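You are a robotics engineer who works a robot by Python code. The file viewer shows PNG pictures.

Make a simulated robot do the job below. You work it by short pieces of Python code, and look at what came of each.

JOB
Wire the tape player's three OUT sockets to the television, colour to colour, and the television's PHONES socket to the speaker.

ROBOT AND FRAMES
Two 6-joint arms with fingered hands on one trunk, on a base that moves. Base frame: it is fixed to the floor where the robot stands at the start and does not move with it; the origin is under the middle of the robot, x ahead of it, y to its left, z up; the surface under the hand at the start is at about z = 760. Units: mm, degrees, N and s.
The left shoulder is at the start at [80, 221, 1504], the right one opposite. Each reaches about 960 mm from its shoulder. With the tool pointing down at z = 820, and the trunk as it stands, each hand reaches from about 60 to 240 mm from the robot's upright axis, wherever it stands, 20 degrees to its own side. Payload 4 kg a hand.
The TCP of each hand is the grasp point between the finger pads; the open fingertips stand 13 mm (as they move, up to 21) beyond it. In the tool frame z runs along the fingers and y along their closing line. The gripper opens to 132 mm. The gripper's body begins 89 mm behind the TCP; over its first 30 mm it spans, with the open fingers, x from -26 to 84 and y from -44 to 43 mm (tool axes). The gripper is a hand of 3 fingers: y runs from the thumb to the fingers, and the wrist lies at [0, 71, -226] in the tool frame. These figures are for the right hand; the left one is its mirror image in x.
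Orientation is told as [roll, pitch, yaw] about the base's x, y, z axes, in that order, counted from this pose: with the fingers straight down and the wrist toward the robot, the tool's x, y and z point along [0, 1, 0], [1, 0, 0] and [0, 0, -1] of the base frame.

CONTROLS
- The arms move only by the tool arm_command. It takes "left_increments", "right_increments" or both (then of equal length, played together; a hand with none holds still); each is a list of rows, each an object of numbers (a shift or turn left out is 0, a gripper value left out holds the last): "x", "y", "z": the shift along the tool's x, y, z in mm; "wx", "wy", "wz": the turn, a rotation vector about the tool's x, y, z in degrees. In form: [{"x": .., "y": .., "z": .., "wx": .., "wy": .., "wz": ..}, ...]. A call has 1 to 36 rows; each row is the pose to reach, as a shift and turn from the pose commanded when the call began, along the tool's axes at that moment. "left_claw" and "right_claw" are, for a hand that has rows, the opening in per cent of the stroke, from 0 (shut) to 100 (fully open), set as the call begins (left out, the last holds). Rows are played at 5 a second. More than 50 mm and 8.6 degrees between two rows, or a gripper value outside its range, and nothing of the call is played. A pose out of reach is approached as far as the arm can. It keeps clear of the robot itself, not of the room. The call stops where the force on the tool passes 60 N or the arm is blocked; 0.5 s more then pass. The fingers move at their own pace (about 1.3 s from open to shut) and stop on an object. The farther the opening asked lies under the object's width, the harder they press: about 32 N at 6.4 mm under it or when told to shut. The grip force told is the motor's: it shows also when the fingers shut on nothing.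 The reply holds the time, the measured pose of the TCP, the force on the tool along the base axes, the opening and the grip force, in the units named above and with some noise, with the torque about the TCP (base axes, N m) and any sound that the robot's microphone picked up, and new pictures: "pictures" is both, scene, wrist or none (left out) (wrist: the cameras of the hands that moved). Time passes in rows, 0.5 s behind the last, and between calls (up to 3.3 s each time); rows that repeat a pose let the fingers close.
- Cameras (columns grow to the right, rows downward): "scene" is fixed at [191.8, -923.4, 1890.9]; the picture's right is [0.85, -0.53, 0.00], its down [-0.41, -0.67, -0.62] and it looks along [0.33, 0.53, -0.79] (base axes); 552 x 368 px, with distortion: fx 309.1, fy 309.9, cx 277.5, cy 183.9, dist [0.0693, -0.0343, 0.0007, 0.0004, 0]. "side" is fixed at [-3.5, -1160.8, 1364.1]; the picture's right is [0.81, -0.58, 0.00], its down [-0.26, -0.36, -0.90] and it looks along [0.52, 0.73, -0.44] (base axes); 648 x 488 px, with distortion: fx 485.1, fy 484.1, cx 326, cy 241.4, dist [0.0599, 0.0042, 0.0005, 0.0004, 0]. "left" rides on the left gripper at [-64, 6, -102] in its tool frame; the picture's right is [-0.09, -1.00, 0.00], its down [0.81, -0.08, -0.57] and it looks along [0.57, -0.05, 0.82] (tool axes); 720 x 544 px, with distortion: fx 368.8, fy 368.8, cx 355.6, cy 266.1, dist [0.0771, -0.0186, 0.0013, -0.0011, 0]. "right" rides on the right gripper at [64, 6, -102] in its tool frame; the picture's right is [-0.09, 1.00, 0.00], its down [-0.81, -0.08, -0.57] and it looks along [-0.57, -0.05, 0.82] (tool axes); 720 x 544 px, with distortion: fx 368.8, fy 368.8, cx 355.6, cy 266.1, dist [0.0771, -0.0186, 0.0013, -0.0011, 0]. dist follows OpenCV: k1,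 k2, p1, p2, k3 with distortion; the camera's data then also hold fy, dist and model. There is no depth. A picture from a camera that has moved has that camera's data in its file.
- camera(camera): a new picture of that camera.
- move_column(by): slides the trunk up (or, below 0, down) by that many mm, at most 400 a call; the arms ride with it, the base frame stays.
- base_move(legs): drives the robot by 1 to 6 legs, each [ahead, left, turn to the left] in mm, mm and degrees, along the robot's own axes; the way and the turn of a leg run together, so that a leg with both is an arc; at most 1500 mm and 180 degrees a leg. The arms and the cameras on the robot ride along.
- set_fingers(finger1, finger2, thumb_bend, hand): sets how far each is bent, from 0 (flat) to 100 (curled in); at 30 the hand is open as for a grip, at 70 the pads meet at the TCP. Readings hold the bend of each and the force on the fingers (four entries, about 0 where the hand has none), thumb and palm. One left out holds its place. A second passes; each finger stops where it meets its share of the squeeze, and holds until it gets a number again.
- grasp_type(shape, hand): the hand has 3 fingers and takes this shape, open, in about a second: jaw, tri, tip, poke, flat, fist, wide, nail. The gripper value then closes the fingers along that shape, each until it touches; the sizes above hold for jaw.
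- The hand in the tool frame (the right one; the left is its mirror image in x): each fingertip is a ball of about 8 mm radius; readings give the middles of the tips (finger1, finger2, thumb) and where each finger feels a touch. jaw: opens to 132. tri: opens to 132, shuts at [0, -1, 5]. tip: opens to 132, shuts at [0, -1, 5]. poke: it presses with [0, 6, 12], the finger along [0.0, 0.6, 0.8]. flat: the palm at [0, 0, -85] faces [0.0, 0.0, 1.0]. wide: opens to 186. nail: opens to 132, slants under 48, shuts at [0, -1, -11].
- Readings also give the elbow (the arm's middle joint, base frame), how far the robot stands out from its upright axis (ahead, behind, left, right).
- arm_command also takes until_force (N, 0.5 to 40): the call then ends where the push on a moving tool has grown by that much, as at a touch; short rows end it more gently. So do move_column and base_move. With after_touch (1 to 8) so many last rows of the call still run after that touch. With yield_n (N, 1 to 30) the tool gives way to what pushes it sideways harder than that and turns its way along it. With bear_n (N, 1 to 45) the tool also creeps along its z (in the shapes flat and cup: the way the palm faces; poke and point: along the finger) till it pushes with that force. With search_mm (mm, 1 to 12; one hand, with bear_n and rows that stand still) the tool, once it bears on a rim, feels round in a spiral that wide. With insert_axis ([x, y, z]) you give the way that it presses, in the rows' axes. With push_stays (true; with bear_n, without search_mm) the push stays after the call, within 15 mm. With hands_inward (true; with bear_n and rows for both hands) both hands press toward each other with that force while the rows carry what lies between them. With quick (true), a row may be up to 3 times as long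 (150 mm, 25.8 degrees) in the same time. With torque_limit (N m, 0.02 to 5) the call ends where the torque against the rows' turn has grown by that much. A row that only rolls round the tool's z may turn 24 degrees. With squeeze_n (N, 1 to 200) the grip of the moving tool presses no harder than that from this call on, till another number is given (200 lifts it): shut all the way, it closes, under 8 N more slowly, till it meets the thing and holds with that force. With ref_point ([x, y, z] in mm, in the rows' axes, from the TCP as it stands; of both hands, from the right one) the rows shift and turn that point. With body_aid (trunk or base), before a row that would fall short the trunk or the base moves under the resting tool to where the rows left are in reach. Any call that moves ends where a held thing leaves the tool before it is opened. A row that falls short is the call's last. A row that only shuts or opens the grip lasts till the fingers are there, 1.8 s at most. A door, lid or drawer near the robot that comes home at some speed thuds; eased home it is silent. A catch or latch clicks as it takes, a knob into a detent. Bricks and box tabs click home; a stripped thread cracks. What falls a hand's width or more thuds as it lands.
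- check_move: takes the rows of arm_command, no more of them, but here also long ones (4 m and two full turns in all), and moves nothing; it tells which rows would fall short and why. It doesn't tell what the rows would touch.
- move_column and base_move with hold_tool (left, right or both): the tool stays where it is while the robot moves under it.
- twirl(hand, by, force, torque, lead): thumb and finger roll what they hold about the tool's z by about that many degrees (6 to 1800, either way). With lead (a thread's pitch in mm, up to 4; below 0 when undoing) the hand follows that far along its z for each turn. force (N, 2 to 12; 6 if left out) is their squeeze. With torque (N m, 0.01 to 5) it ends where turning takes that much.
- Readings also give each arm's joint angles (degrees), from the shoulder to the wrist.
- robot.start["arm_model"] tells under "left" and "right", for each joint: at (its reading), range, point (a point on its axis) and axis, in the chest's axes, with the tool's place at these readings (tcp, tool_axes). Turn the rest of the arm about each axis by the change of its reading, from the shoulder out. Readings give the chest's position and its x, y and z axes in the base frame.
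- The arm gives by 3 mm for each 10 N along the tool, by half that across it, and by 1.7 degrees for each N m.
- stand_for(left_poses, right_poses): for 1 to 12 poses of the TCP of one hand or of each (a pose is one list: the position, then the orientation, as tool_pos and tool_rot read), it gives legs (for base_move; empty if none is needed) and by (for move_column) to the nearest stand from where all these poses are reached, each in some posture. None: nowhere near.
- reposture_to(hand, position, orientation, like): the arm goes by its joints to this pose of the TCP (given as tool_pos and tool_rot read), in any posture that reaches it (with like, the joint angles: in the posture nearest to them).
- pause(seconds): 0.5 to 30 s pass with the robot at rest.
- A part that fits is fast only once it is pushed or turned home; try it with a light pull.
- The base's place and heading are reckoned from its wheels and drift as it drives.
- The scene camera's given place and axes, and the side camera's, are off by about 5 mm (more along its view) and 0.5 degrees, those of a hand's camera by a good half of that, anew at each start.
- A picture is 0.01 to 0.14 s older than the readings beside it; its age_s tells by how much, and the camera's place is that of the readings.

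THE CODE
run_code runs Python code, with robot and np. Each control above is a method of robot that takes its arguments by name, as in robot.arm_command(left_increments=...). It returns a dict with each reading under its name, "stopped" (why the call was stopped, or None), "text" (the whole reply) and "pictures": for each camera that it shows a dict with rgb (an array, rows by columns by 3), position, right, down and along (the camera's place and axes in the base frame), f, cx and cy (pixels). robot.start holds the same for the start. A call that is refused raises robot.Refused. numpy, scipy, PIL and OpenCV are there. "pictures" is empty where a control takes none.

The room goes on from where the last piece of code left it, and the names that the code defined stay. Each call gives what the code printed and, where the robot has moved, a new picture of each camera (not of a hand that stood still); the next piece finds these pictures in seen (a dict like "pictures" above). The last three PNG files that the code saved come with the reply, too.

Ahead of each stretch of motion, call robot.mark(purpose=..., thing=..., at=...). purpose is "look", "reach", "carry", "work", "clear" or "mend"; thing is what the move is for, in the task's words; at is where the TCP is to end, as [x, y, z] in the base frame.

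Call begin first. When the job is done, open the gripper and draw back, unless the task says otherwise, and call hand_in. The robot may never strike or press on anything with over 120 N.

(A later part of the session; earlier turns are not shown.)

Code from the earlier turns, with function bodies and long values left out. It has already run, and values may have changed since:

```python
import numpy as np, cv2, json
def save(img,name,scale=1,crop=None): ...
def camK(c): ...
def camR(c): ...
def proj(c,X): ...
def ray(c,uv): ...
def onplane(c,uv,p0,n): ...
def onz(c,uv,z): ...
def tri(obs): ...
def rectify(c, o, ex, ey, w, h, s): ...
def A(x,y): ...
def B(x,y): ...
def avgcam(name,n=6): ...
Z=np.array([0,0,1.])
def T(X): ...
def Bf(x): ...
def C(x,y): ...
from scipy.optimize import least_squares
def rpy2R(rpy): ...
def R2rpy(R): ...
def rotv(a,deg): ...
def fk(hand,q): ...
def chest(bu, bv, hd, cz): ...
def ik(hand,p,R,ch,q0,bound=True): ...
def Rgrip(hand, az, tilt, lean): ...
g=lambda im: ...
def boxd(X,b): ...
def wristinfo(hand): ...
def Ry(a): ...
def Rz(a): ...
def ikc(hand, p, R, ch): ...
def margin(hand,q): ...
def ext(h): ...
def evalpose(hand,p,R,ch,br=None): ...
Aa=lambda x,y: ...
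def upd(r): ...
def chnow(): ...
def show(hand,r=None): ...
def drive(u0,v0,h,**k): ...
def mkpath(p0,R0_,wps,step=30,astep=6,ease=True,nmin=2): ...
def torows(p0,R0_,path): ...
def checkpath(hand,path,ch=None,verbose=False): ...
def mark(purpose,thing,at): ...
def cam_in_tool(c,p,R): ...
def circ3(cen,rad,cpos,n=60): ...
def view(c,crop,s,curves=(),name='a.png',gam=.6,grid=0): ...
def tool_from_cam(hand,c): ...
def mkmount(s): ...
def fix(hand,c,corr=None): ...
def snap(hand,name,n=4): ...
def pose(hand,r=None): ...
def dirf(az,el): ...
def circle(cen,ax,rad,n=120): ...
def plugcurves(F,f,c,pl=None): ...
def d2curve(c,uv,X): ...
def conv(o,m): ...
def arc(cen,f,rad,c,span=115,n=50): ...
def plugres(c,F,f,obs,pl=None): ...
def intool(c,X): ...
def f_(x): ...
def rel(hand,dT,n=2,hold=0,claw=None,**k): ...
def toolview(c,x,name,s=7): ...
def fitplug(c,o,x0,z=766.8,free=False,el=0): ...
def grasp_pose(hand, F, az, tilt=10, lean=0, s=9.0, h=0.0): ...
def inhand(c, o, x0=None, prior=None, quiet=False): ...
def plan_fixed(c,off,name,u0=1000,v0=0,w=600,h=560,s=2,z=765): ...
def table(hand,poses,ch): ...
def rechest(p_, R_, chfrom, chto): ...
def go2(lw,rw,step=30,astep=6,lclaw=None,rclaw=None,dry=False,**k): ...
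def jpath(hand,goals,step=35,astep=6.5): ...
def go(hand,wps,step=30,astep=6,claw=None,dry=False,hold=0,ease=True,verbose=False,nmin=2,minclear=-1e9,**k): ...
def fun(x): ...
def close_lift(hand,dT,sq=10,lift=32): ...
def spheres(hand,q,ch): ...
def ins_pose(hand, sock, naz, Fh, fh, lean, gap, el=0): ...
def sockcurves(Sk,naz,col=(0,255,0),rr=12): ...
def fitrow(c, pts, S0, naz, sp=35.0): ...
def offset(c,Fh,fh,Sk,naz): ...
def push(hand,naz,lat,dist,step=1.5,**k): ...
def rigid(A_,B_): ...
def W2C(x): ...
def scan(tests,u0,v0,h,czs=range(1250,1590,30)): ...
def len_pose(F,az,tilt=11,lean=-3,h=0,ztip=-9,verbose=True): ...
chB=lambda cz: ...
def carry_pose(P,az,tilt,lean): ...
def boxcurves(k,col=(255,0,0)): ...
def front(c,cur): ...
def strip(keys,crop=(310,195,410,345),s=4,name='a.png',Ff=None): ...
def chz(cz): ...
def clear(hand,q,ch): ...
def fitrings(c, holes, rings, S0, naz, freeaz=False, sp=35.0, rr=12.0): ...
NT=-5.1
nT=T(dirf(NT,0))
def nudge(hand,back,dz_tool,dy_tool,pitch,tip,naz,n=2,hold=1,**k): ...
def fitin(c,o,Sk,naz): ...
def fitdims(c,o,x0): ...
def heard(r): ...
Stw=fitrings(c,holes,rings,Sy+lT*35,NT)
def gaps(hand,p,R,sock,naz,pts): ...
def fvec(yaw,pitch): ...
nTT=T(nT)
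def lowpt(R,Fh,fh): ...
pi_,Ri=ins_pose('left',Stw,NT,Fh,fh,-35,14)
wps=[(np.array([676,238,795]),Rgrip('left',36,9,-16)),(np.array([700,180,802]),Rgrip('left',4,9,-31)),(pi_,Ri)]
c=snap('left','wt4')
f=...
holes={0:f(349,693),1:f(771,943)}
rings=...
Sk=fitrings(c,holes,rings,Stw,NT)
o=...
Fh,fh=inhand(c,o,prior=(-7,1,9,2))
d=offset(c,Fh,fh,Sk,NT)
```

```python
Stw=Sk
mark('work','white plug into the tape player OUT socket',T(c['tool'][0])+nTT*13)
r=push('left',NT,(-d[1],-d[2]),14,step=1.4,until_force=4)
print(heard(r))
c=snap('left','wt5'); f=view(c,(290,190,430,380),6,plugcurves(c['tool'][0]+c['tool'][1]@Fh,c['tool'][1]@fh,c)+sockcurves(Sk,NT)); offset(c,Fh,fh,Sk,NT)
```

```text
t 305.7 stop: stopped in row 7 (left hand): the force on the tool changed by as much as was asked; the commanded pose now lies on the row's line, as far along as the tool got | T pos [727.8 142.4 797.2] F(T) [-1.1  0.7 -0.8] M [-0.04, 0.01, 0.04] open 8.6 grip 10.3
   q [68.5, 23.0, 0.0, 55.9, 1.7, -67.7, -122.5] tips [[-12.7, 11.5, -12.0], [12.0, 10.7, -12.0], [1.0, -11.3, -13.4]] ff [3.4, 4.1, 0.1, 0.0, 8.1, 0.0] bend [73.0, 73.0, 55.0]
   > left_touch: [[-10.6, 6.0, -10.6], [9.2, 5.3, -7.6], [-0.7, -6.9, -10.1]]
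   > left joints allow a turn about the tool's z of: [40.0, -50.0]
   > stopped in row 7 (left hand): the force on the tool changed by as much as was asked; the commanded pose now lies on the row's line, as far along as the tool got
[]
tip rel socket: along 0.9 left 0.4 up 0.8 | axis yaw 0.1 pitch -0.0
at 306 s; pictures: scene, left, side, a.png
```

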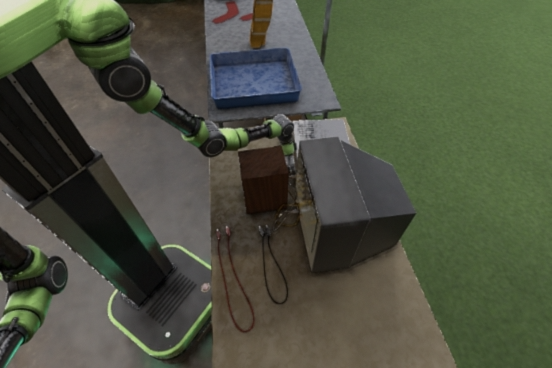

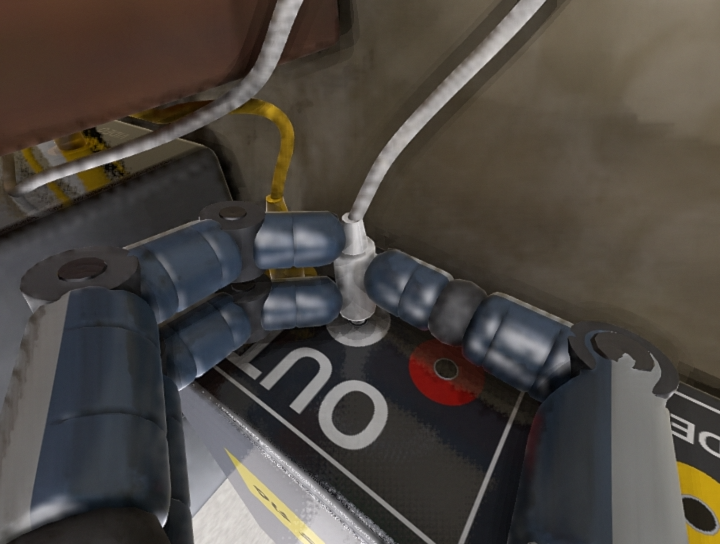

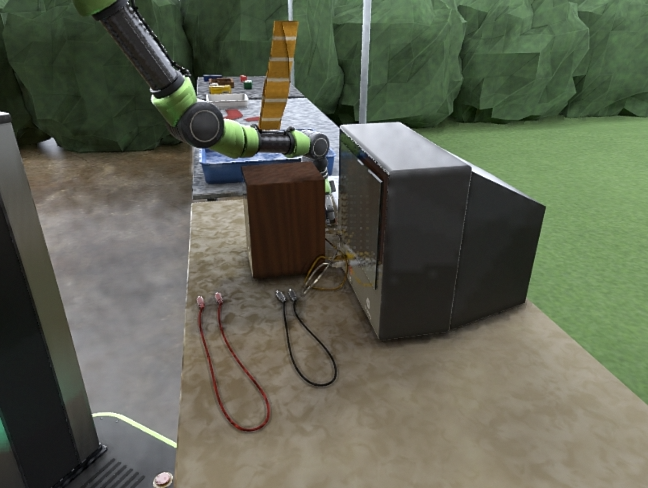

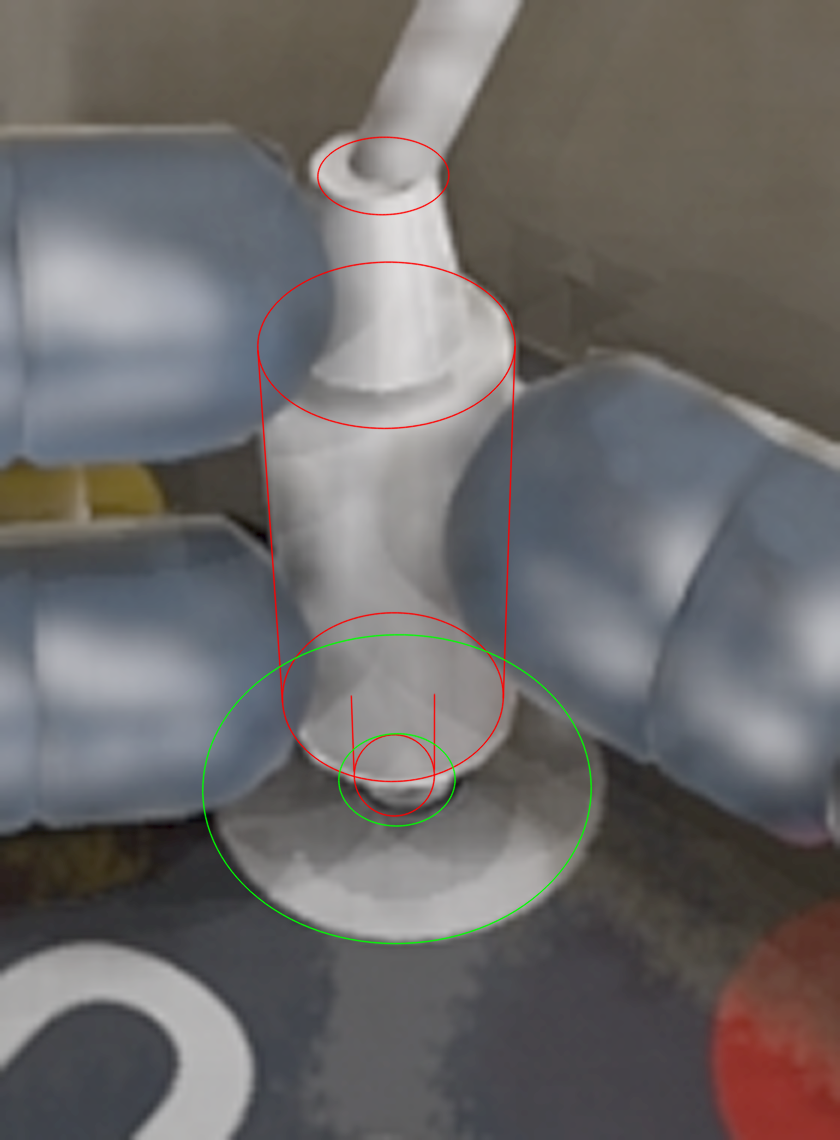

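```python
f=view(c,(290,190,500,420),5)
```

```text
at 306 s; pictures: a.png
```

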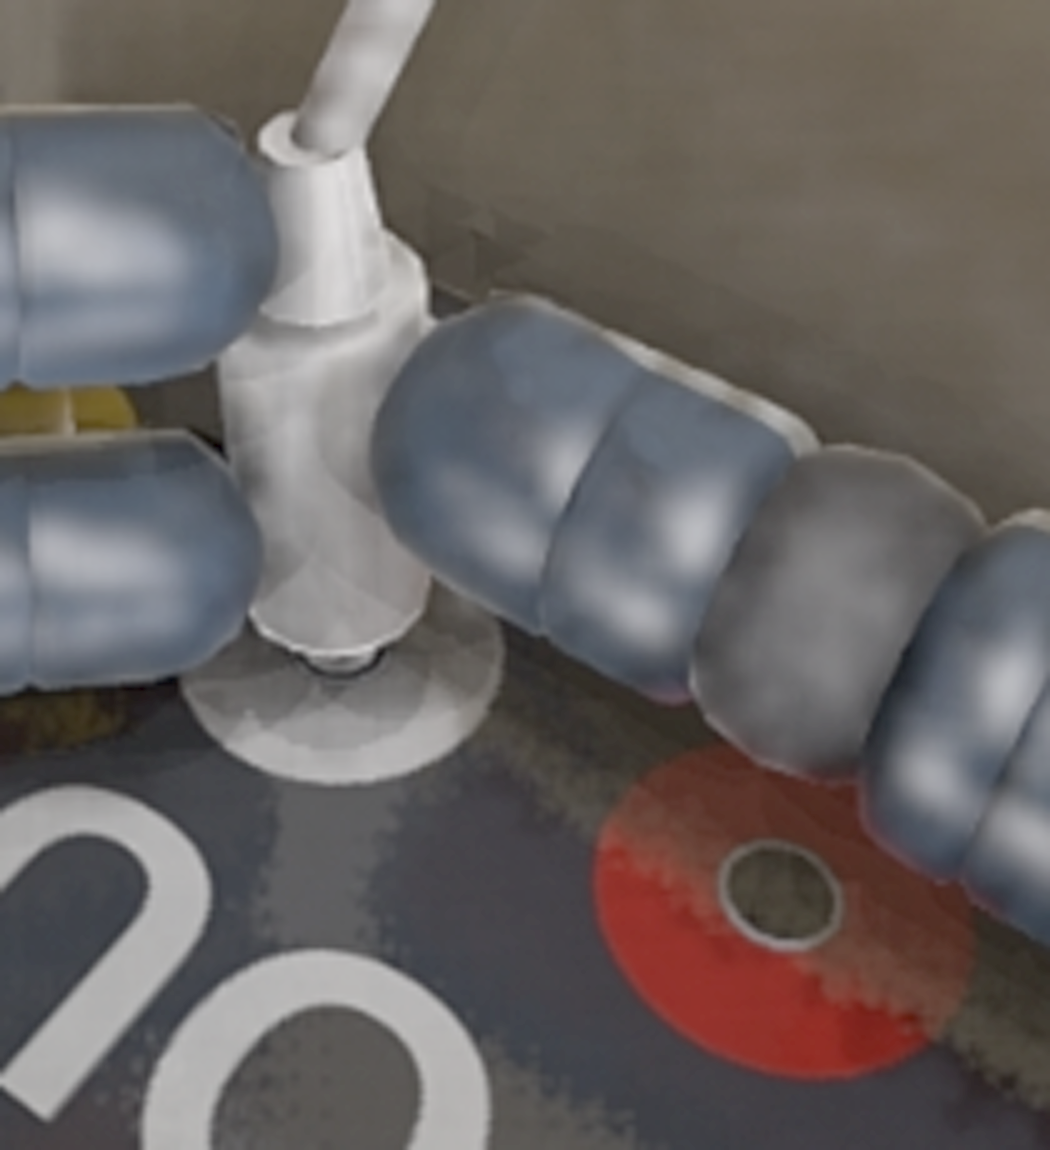

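```python
holes={1:f(781,895)}
rings={0:[f(181,680),f(225,745),f(340,785),f(455,745),f(504,660)],1:[f(594,885),f(630,790),f(720,745),f(975,950),f(915,1050),f(815,1080),f(680,1030)]}
Sk2=fitrings(c,holes,rings,Stw,NT)
o={'S':[f(218,375),f(227,450),f(429,290),f(431,315),f(430,585)],'F':[f(258,626),f(300,650),f(375,648),f(415,620)],'B':[f(392,233),f(420,262)],'E':[f(285,163),f(325,161),f(259,140)]}
F_,f_=fitin(c,o,Sk2,NT)
Fh2,fh2=inhand(c,o,prior=(-7.5,1,8.4,2)); offset(c,Fh2,fh2,Sk2,NT)
view(c,(290,190,500,420),5,plugcurves(F_,f_,c)+sockcurves(Sk2,NT))
```

```text
socket [754.3 144.1 804.1] res [-0.1, 0.3, -0.0, 0.1, -0.2, 0.4, 0.3, 0.2, 0.4, 0.2, 0.0, 0.3, -0.4, 0.2]
standoff 10.7 pitch 10.4 yaw -1.8 res [-1.4, -1.0, -0.5, -0.1, -0.1, -0.7, -0.2, -0.3, -0.5, -1.5, -2.9, 3.1, 3.2, -3.6] in tool [16.7 -2.  -7. ] [-7.2 18.9]
in hand F [19.6 -2.3 -5.3] yaw -7.6 pitch 5.7 zc -7.2 sd [0.4 0.1 0.4 0.2 0.5] maxres 1.24 tip [29.5 -3.6 -4.3]
tip rel socket: along 2.5 left 0.6 up 1.0 | axis yaw 3.2 pitch 1.2
at 306 s; pictures: a.png
```

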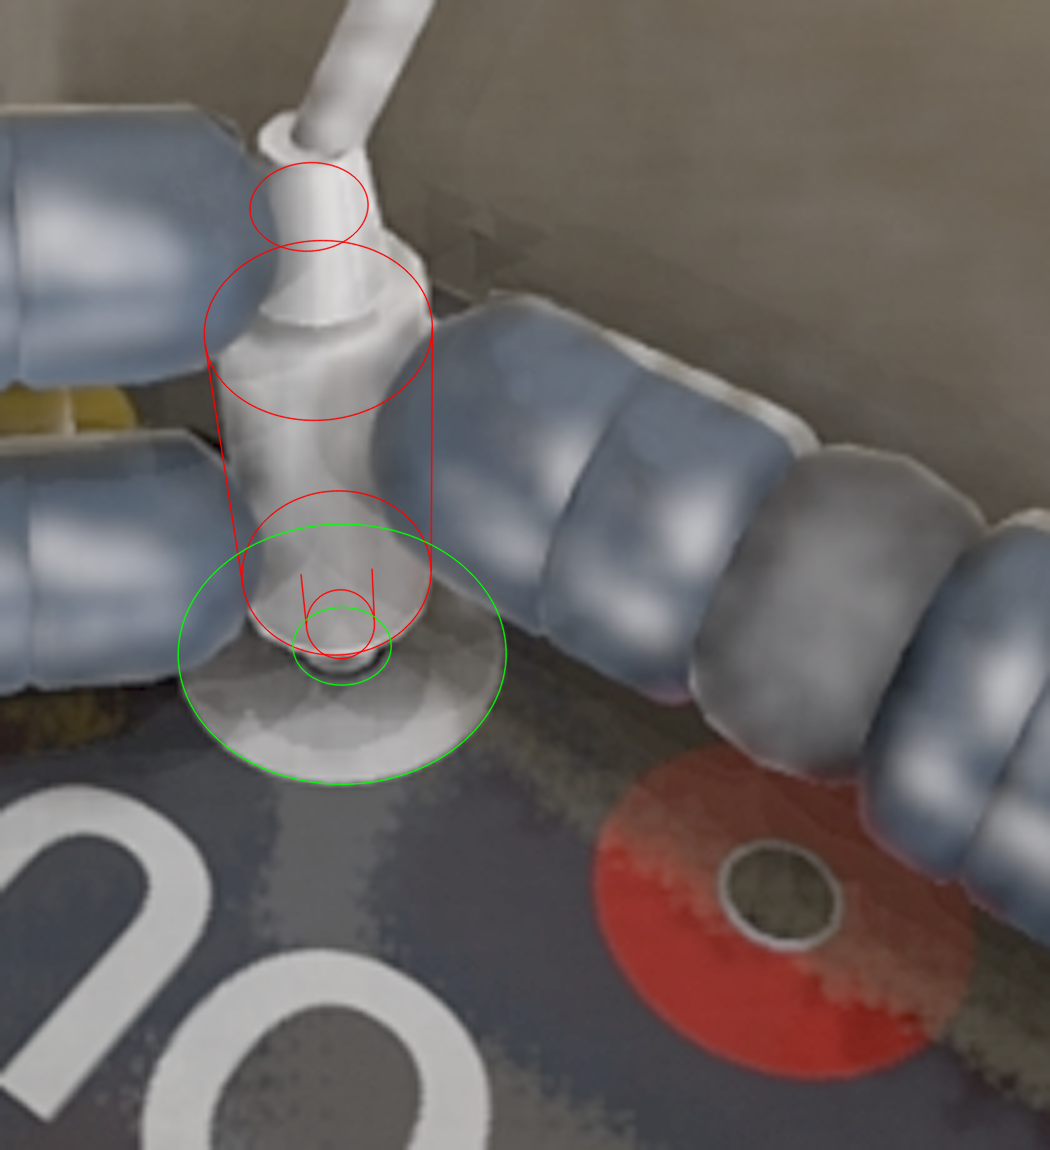

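```python
o2=dict(o); o2.pop('E')
F_,f_=fitin(c,o2,Sk2,NT)
view(c,(290,190,500,420),5,plugcurves(F_,f_,c)+sockcurves(Sk2,NT))
print(T(f_),T(nT), T(c['tool'][0]))
```

```text
standoff 7.7 pitch 2.2 yaw -1.8 res [0.4, 0.4, 0.0, 0.4, -0.0, -0.7, -0.1, -0.0, 0.0, 0.2, -0.7] in tool [19.4 -2.4 -4.9] [-7.5 10.7]
[ 1.  -0.1 -0. ] [1.  0.3 0. ] [727.8 141.5 798.5]
at 306 s; pictures: a.png
```

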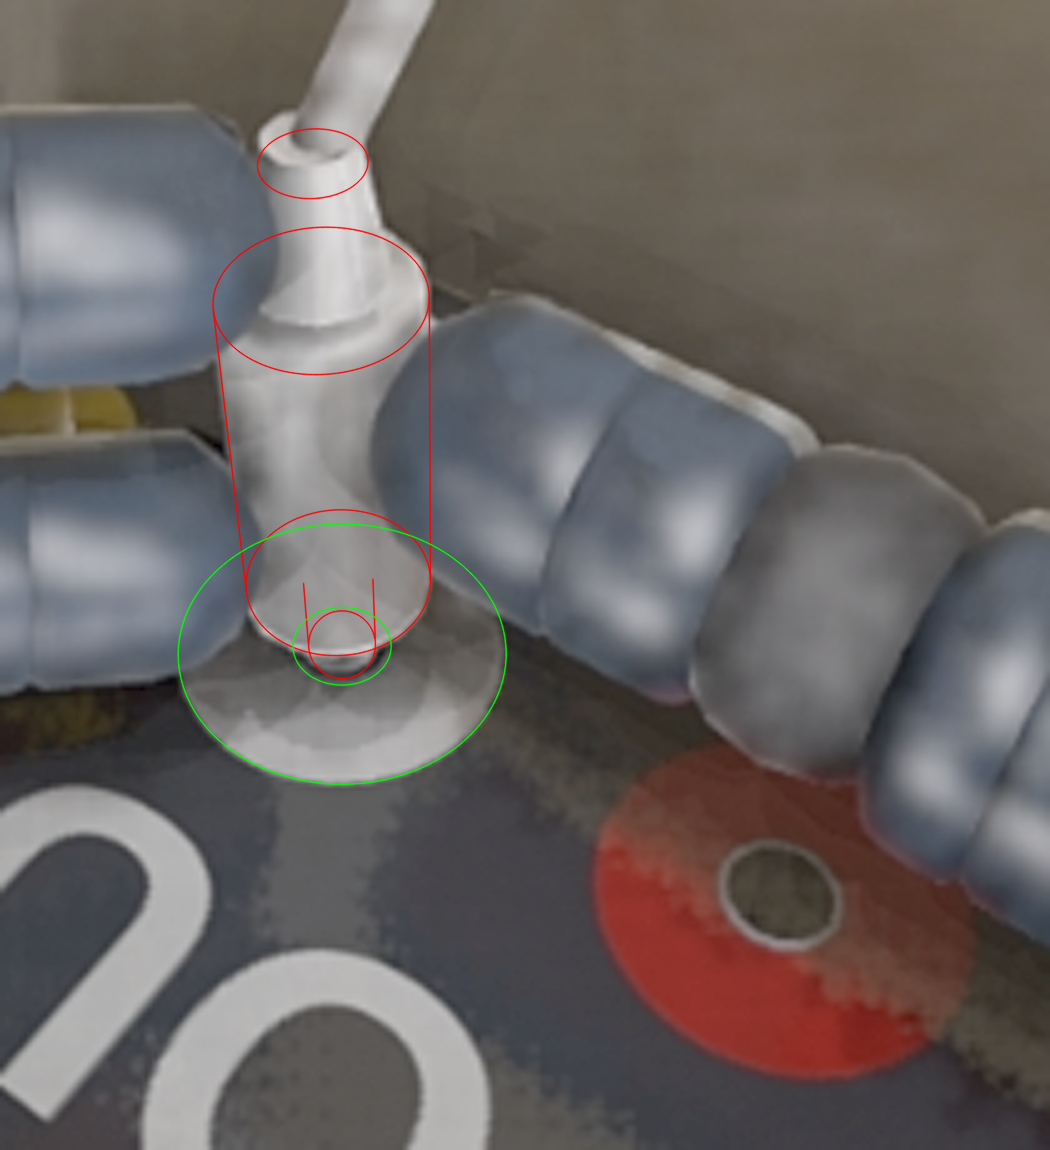

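```python
Stw=Sk2
r=push('left',NT,(0.9,0.0),10,step=1.2,until_force=5)
print(heard(r))
c=snap('left','wt6'); f=view(c,(290,190,500,420),5)
```

```text
t 307.4 stop: stopped in row 6 (left hand): the force on the tool changed by as much as was asked; the commanded pose now lies on the row's line, as far along as the tool got | T pos [730.4 142.1 797.6] F(T) [-2.4  0.6 -0.3] M [-0.0, -0.02, 0.04] open 8.6 grip 10.4
   q [68.5, 23.3, 0.0, 55.3, 1.7, -67.4, -122.6] tips [[-12.7, 11.5, -12.0], [12.0, 10.7, -12.0], [1.0, -11.3, -13.4]] ff [3.8, 4.2, 0.0, 0.0, 7.3, 0.0] bend [73.0, 73.0, 55.0]
   > left_touch: [[-8.8, 6.0, -9.2], [9.6, 6.1, -5.8], [-0.7, -4.8, -10.1]]
   > left joints allow a turn about the tool's z of: [40.0, -50.0]
   > stopped in row 6 (left hand): the force on the tool changed by as much as was asked; the commanded pose now lies on the row's line, as far along as the tool got
[]
at 307 s; pictures: scene, side, a.png
```

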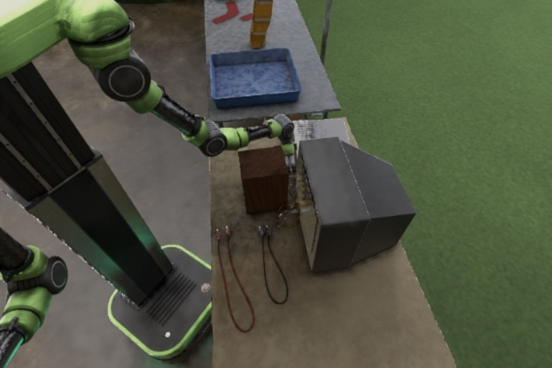

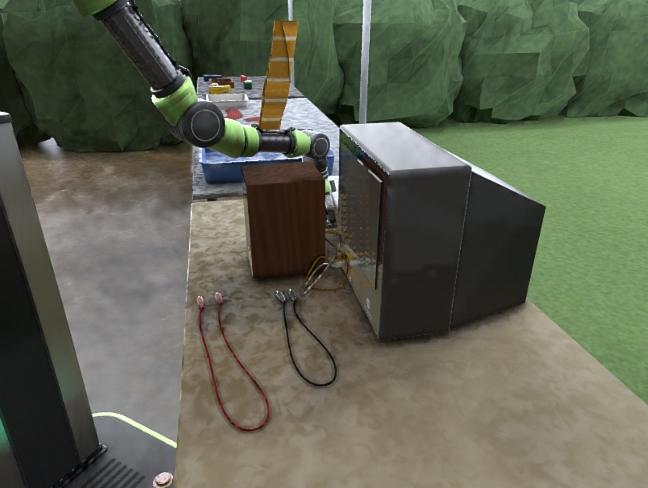

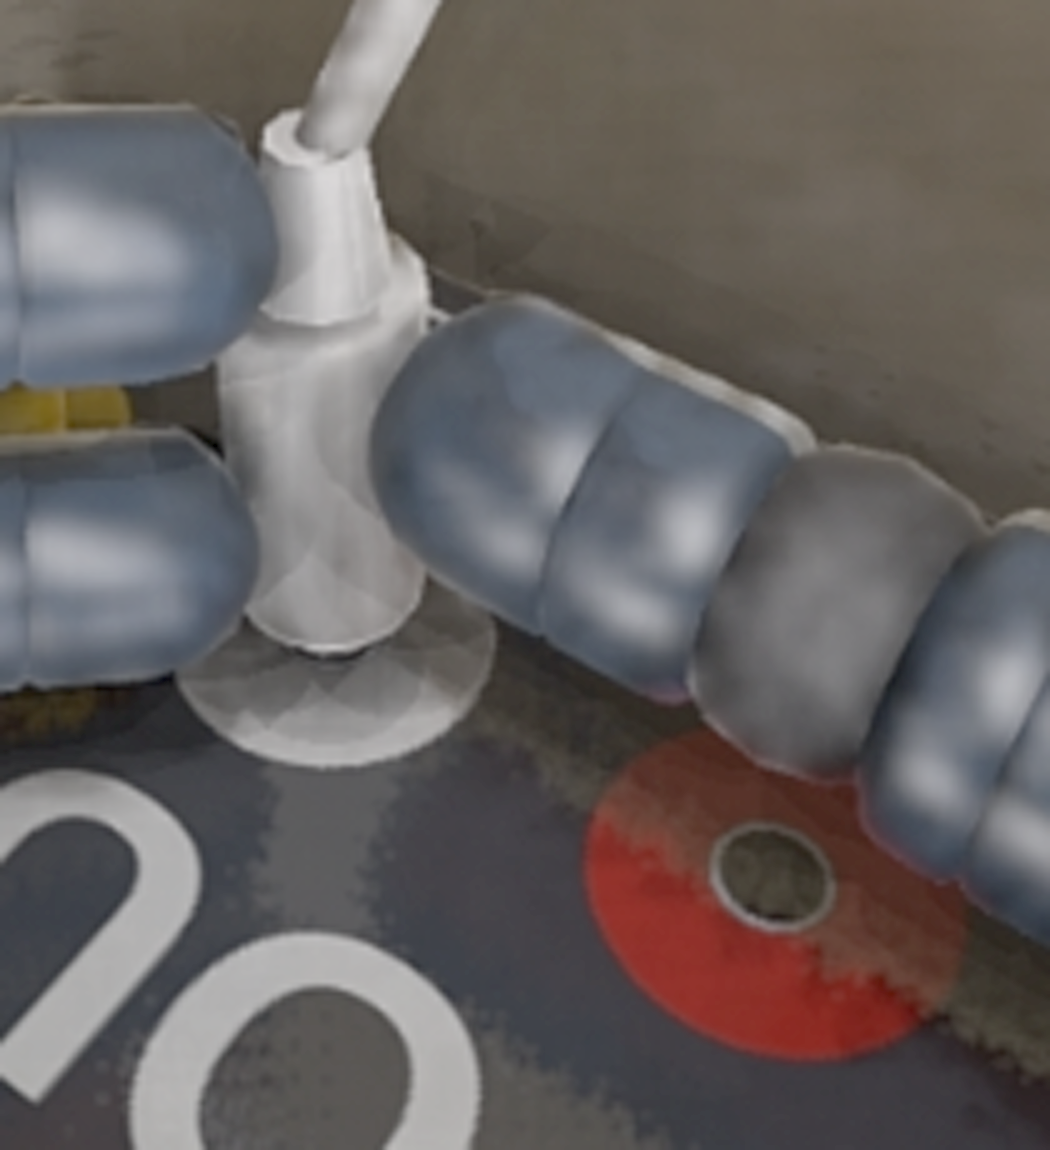

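```python
holes={1:f(772,877)}
rings={0:[f(178,675),f(225,733),f(330,768),f(445,728),f(496,640)],1:[f(585,865),f(620,775),f(705,730),f(966,935),f(905,1030),f(805,1060),f(670,1010)]}
Sk3=fitrings(c,holes,rings,Stw,NT)
o={'S':[f(218,375),f(226,450),f(428,290),f(429,315),f(425,575)],'F':[f(254,624),f(300,650),f(365,646),f(410,615)],'B':[f(396,236),f(420,262)],'E':[f(285,164),f(325,162),f(262,138)]}
def fitin(c,o,Sk,naz):
    n=dirf(naz,0); l=np.cross(Z,n); R=c['tool'][1]; zt=R[:,2]-n*(R[:,2]@n); zt/=np.linalg.norm(zt); yt=np.cross(zt,n)
    def Ff(x):
        f=n+zt*np.tan(np.radians(x[1]))+yt*np.tan(np.radians(x[2])); f/=np.linalg.norm(f); return Bf(Sk)-f*x[0],f
    s=min([least_squares(lambda x:plugres(c,*Ff(x),o),[s0,p_,0]) for s0 in (3,7) for p_ in (-8,-3,2)],key=lambda s:s.cost); F,f=Ff(s.x)
    print('standoff %.1f pitch %.1f yaw %.1f'%tuple(s.x),'res',np.round(s.fun,1).tolist(),'in tool',R.T@(F-c['tool'][0]),np.degrees(np.arcsin((R.T@f)[1:])))
    return F,f
F_,f_=fitin(c,o,Sk3,NT)
view(c,(290,190,500,420),5,plugcurves(F_,f_,c)+sockcurves(Sk3,NT))
```

```text
socket [755.3 142.  803.4] res [-0.0, 0.2, 0.3, 0.4, -0.2, 0.7, 0.4, 0.1, 0.5, 0.4, -0.0, 0.3, -0.6, 0.1]
standoff 4.7 pitch -3.8 yaw -1.1 res [1.0, 0.7, 0.8, 1.0, 0.4, -0.4, -0.3, 0.1, 0.4, 0.5, -0.1, -0.3, 0.6, 0.1] in tool [21.3 -2.2 -3.2] [-7.   4.6]
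at 307 s; pictures: a.png
```

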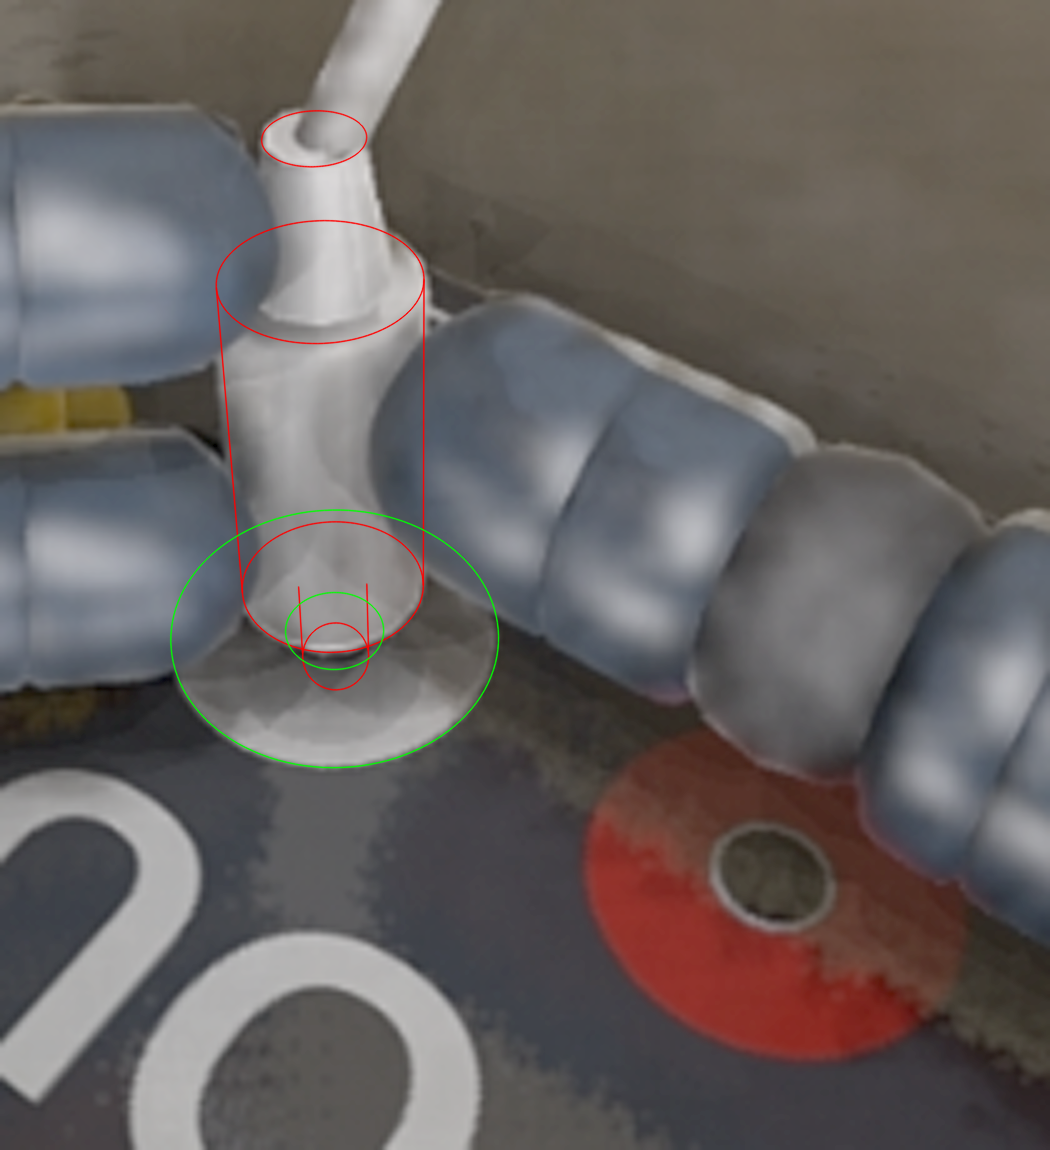

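```python
r=push('left',NT,(0.4,0.6),14,step=1.2,until_force=16,squeeze_n=14)
print(heard(r))
c=snap('left','wt7'); f=view(c,(290,190,500,420),5)
```

```text
t 310.2 stop: None | T pos [737.3 141.8 797.2] F(T) [-14.7   1.3   0.3] M [0.01, -0.12, 0.05] open 7.7 grip 14.0
   q [67.9, 25.2, 0.0, 52.2, 1.6, -66.6, -122.1] tips [[-11.7, 10.5, -11.0], [12.0, 10.7, -12.0], [1.0, -11.3, -13.4]] ff [9.4, 6.3, 0.0, 0.1, 10.3, 0.1] bend [73.0, 73.0, 55.0]
   > left_touch: [[-8.1, 7.3, -10.2], [7.5, 5.7, -6.3], [0.0, -5.5, -10.9]]
   > left joints allow a turn about the tool's z of: [40.0, -40.0]
   > heard: snap
['heard: snap']
at 310 s; pictures: scene, left, side, a.png
```

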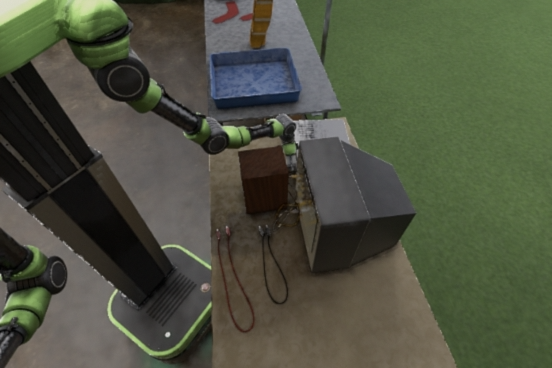

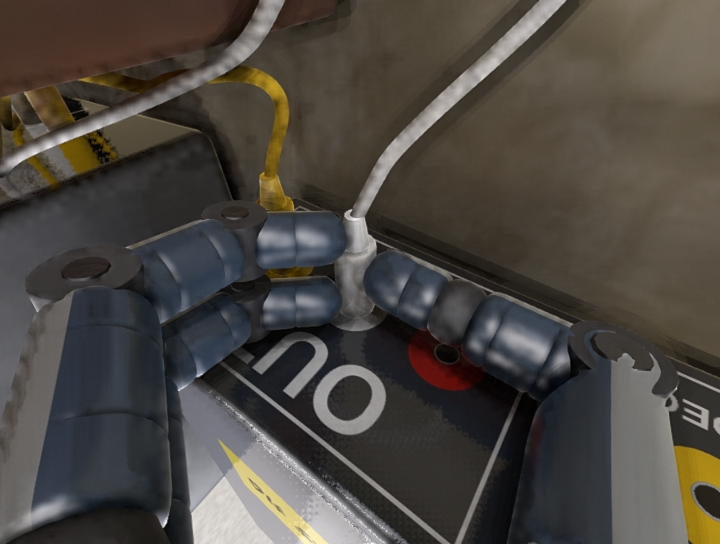

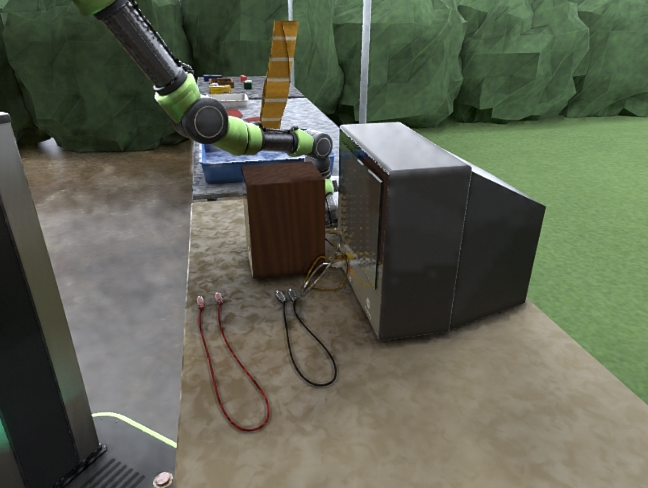

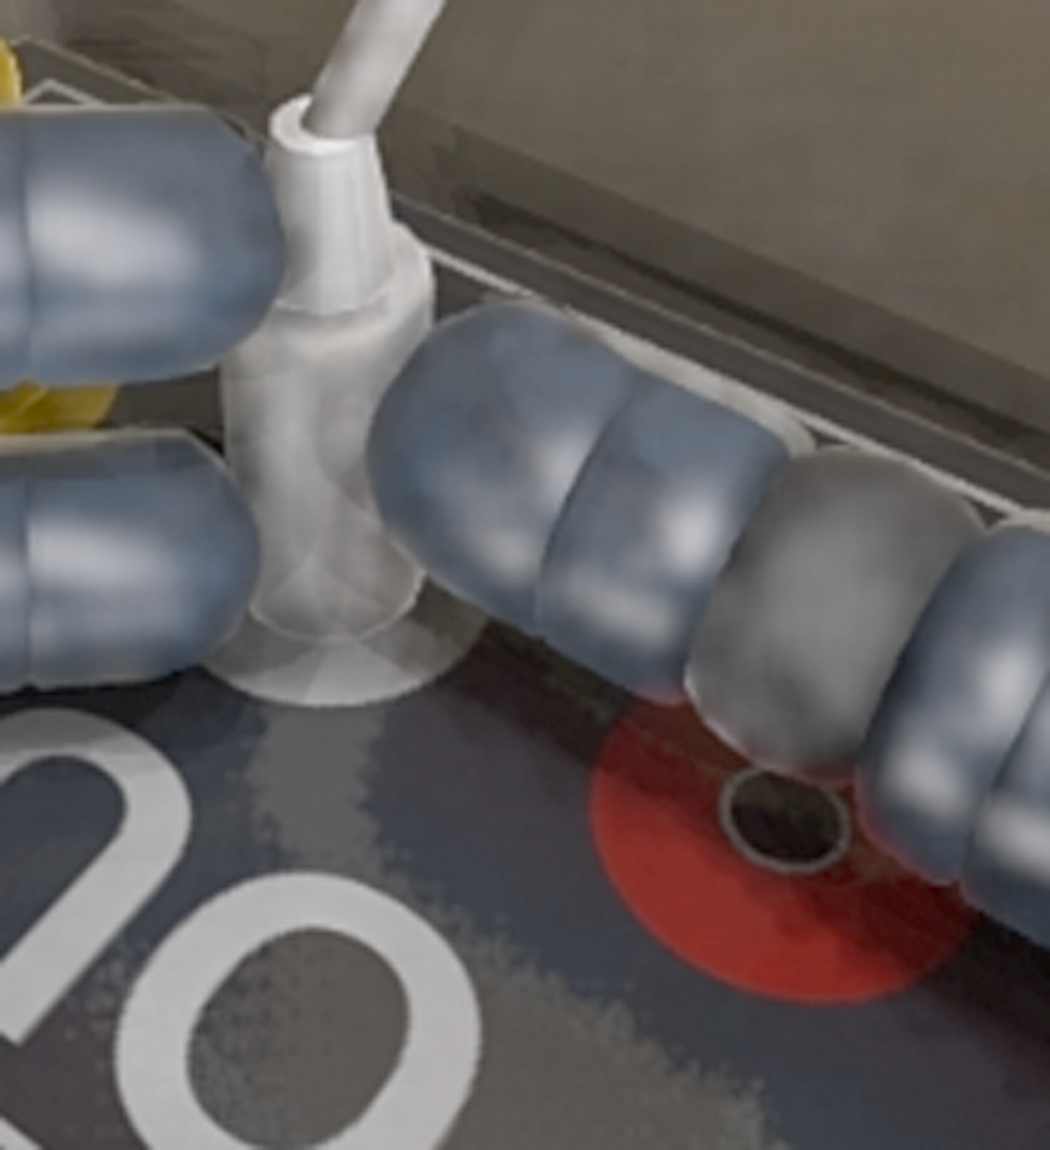

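```python
r=rel('left',-nT*8.3,n=4,hold=3)
print(heard(r))
c=snap('left','wt8'); f=view(c,(290,190,500,420),4)
```

```text
t 311.7 stop: None | T pos [736.  142.1 797.8] F(T) [-1.9  0.7 -1.6] M [0.0, 0.0, 0.07] open 7.1 grip 13.8
   q [68.1, 24.3, 0.0, 53.8, 1.7, -67.0, -122.2] tips [[-11.7, 10.5, -11.0], [11.1, 10.9, -11.1], [1.0, -11.3, -13.4]] ff [6.9, 5.1, 0.0, 0.1, 11.3, 0.1] bend [73.0, 73.0, 56.0]
   > left_mean force: [-1.67, 1.89, -1.18]
   > left_touch: [[-8.2, 5.9, -7.7], [7.6, 4.8, -4.1], [-0.1, -6.4, -9.8]]
   > right_mean force: [-0.17, 0.24, 0.4]
   > left joints allow a turn about the tool's z of: [40.0, -40.0]
[]
at 312 s; pictures: scene, side, a.png
```

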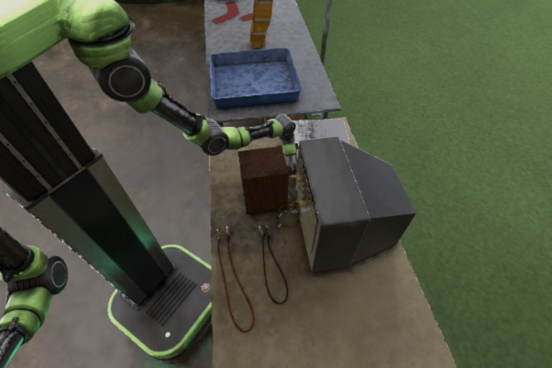

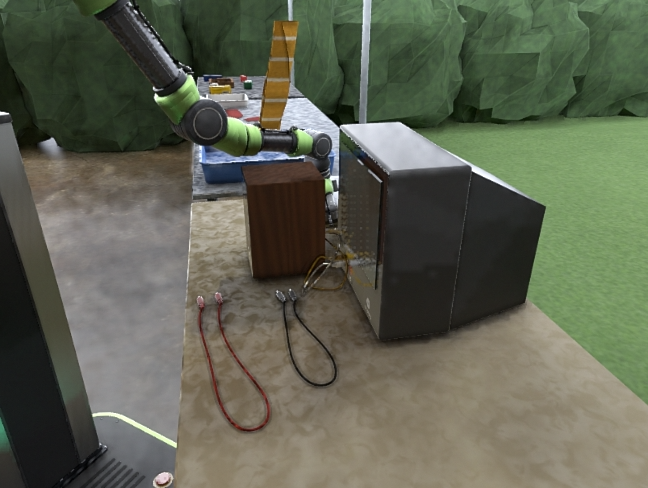

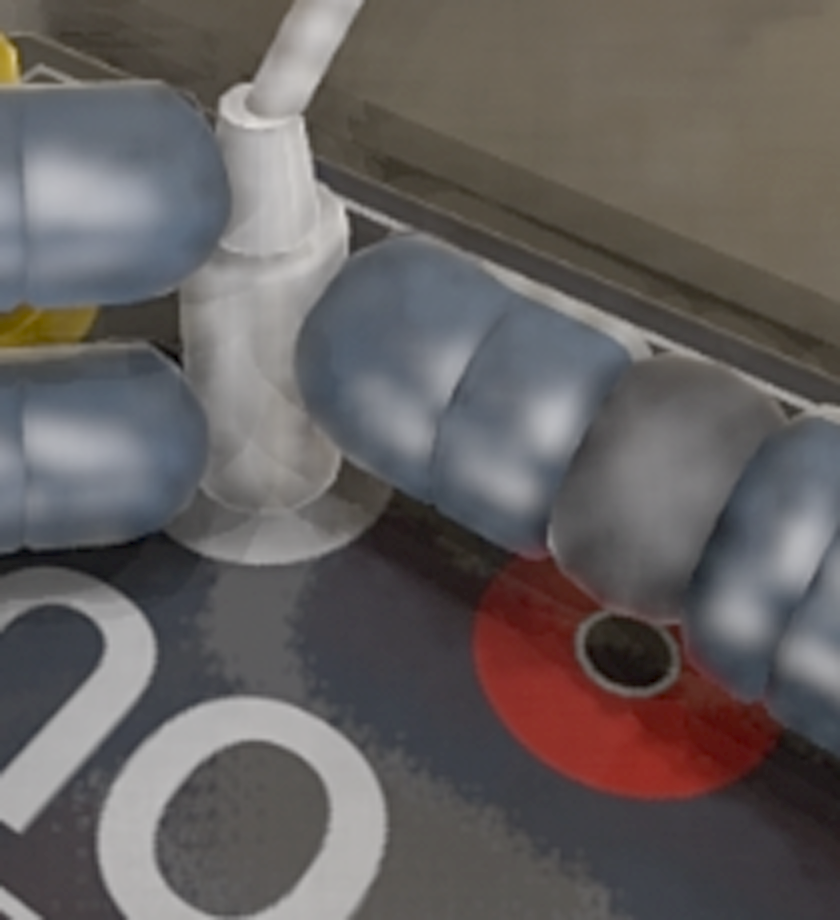

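```python
r=rel('left',-nT*3.3,n=2,hold=3)
print(heard(r), T(r['left_mean force']) if 'left_mean force' in r else '')
c=snap('left','wt9'); f=view(c,(290,190,500,420),4)
```

```text
t 312.8 stop: None | T pos [735.3 143.5 798.6] F(T) [ 5.3 -0.6 -0.4] M [-0.01, 0.03, -0.02] open 6.8 grip 13.6
   q [68.3, 24.0, 0.0, 54.5, 1.8, -67.2, -122.4] tips [[-11.7, 10.5, -11.0], [11.1, 10.9, -11.1], [1.0, -11.3, -13.4]] ff [5.6, 5.4, 0.0, 0.0, 10.0, 0.0] bend [73.0, 73.0, 56.0]
   > left_mean force: [3.7, -2.53, -0.74]
   > left_touch: [[-8.1, 6.0, -6.3], [6.9, 5.8, -4.6], [0.3, -6.4, -10.0]]
   > right_mean force: [-0.07, 0.16, -0.18]
   > left joints allow a turn about the tool's z of: [40.0, -50.0]
[] [ 4.4 -0.9 -0.7]
at 313 s; pictures: scene, side, a.png
```

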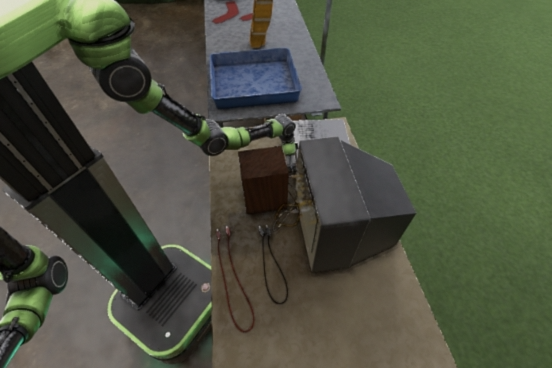

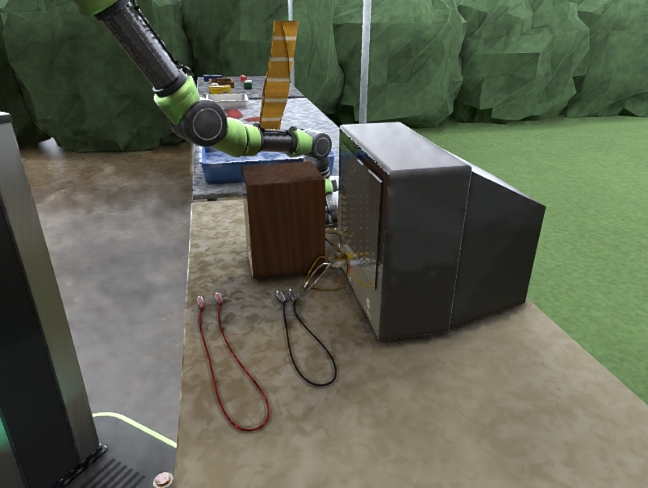

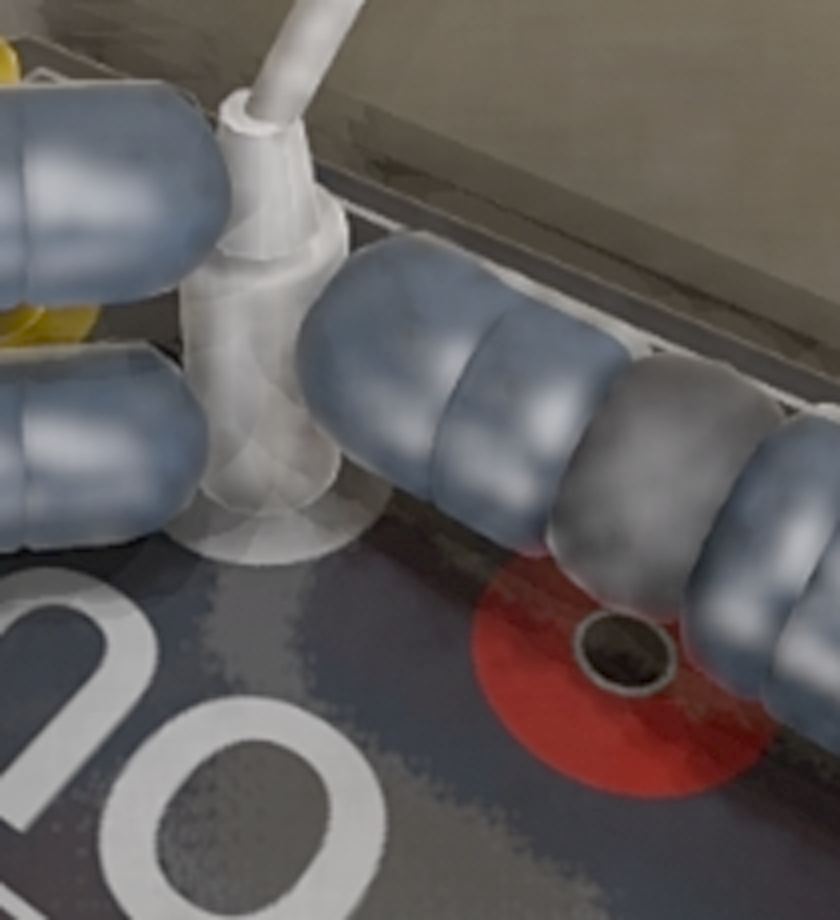

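```python
sd=avgcam('side',6)
plan_fixed(sd,(9.7,-14),'a.png',u0=760,v0=20,w=560,h=430,s=2.5,z=766)
```

```text
at 313 s; pictures: a.png
```

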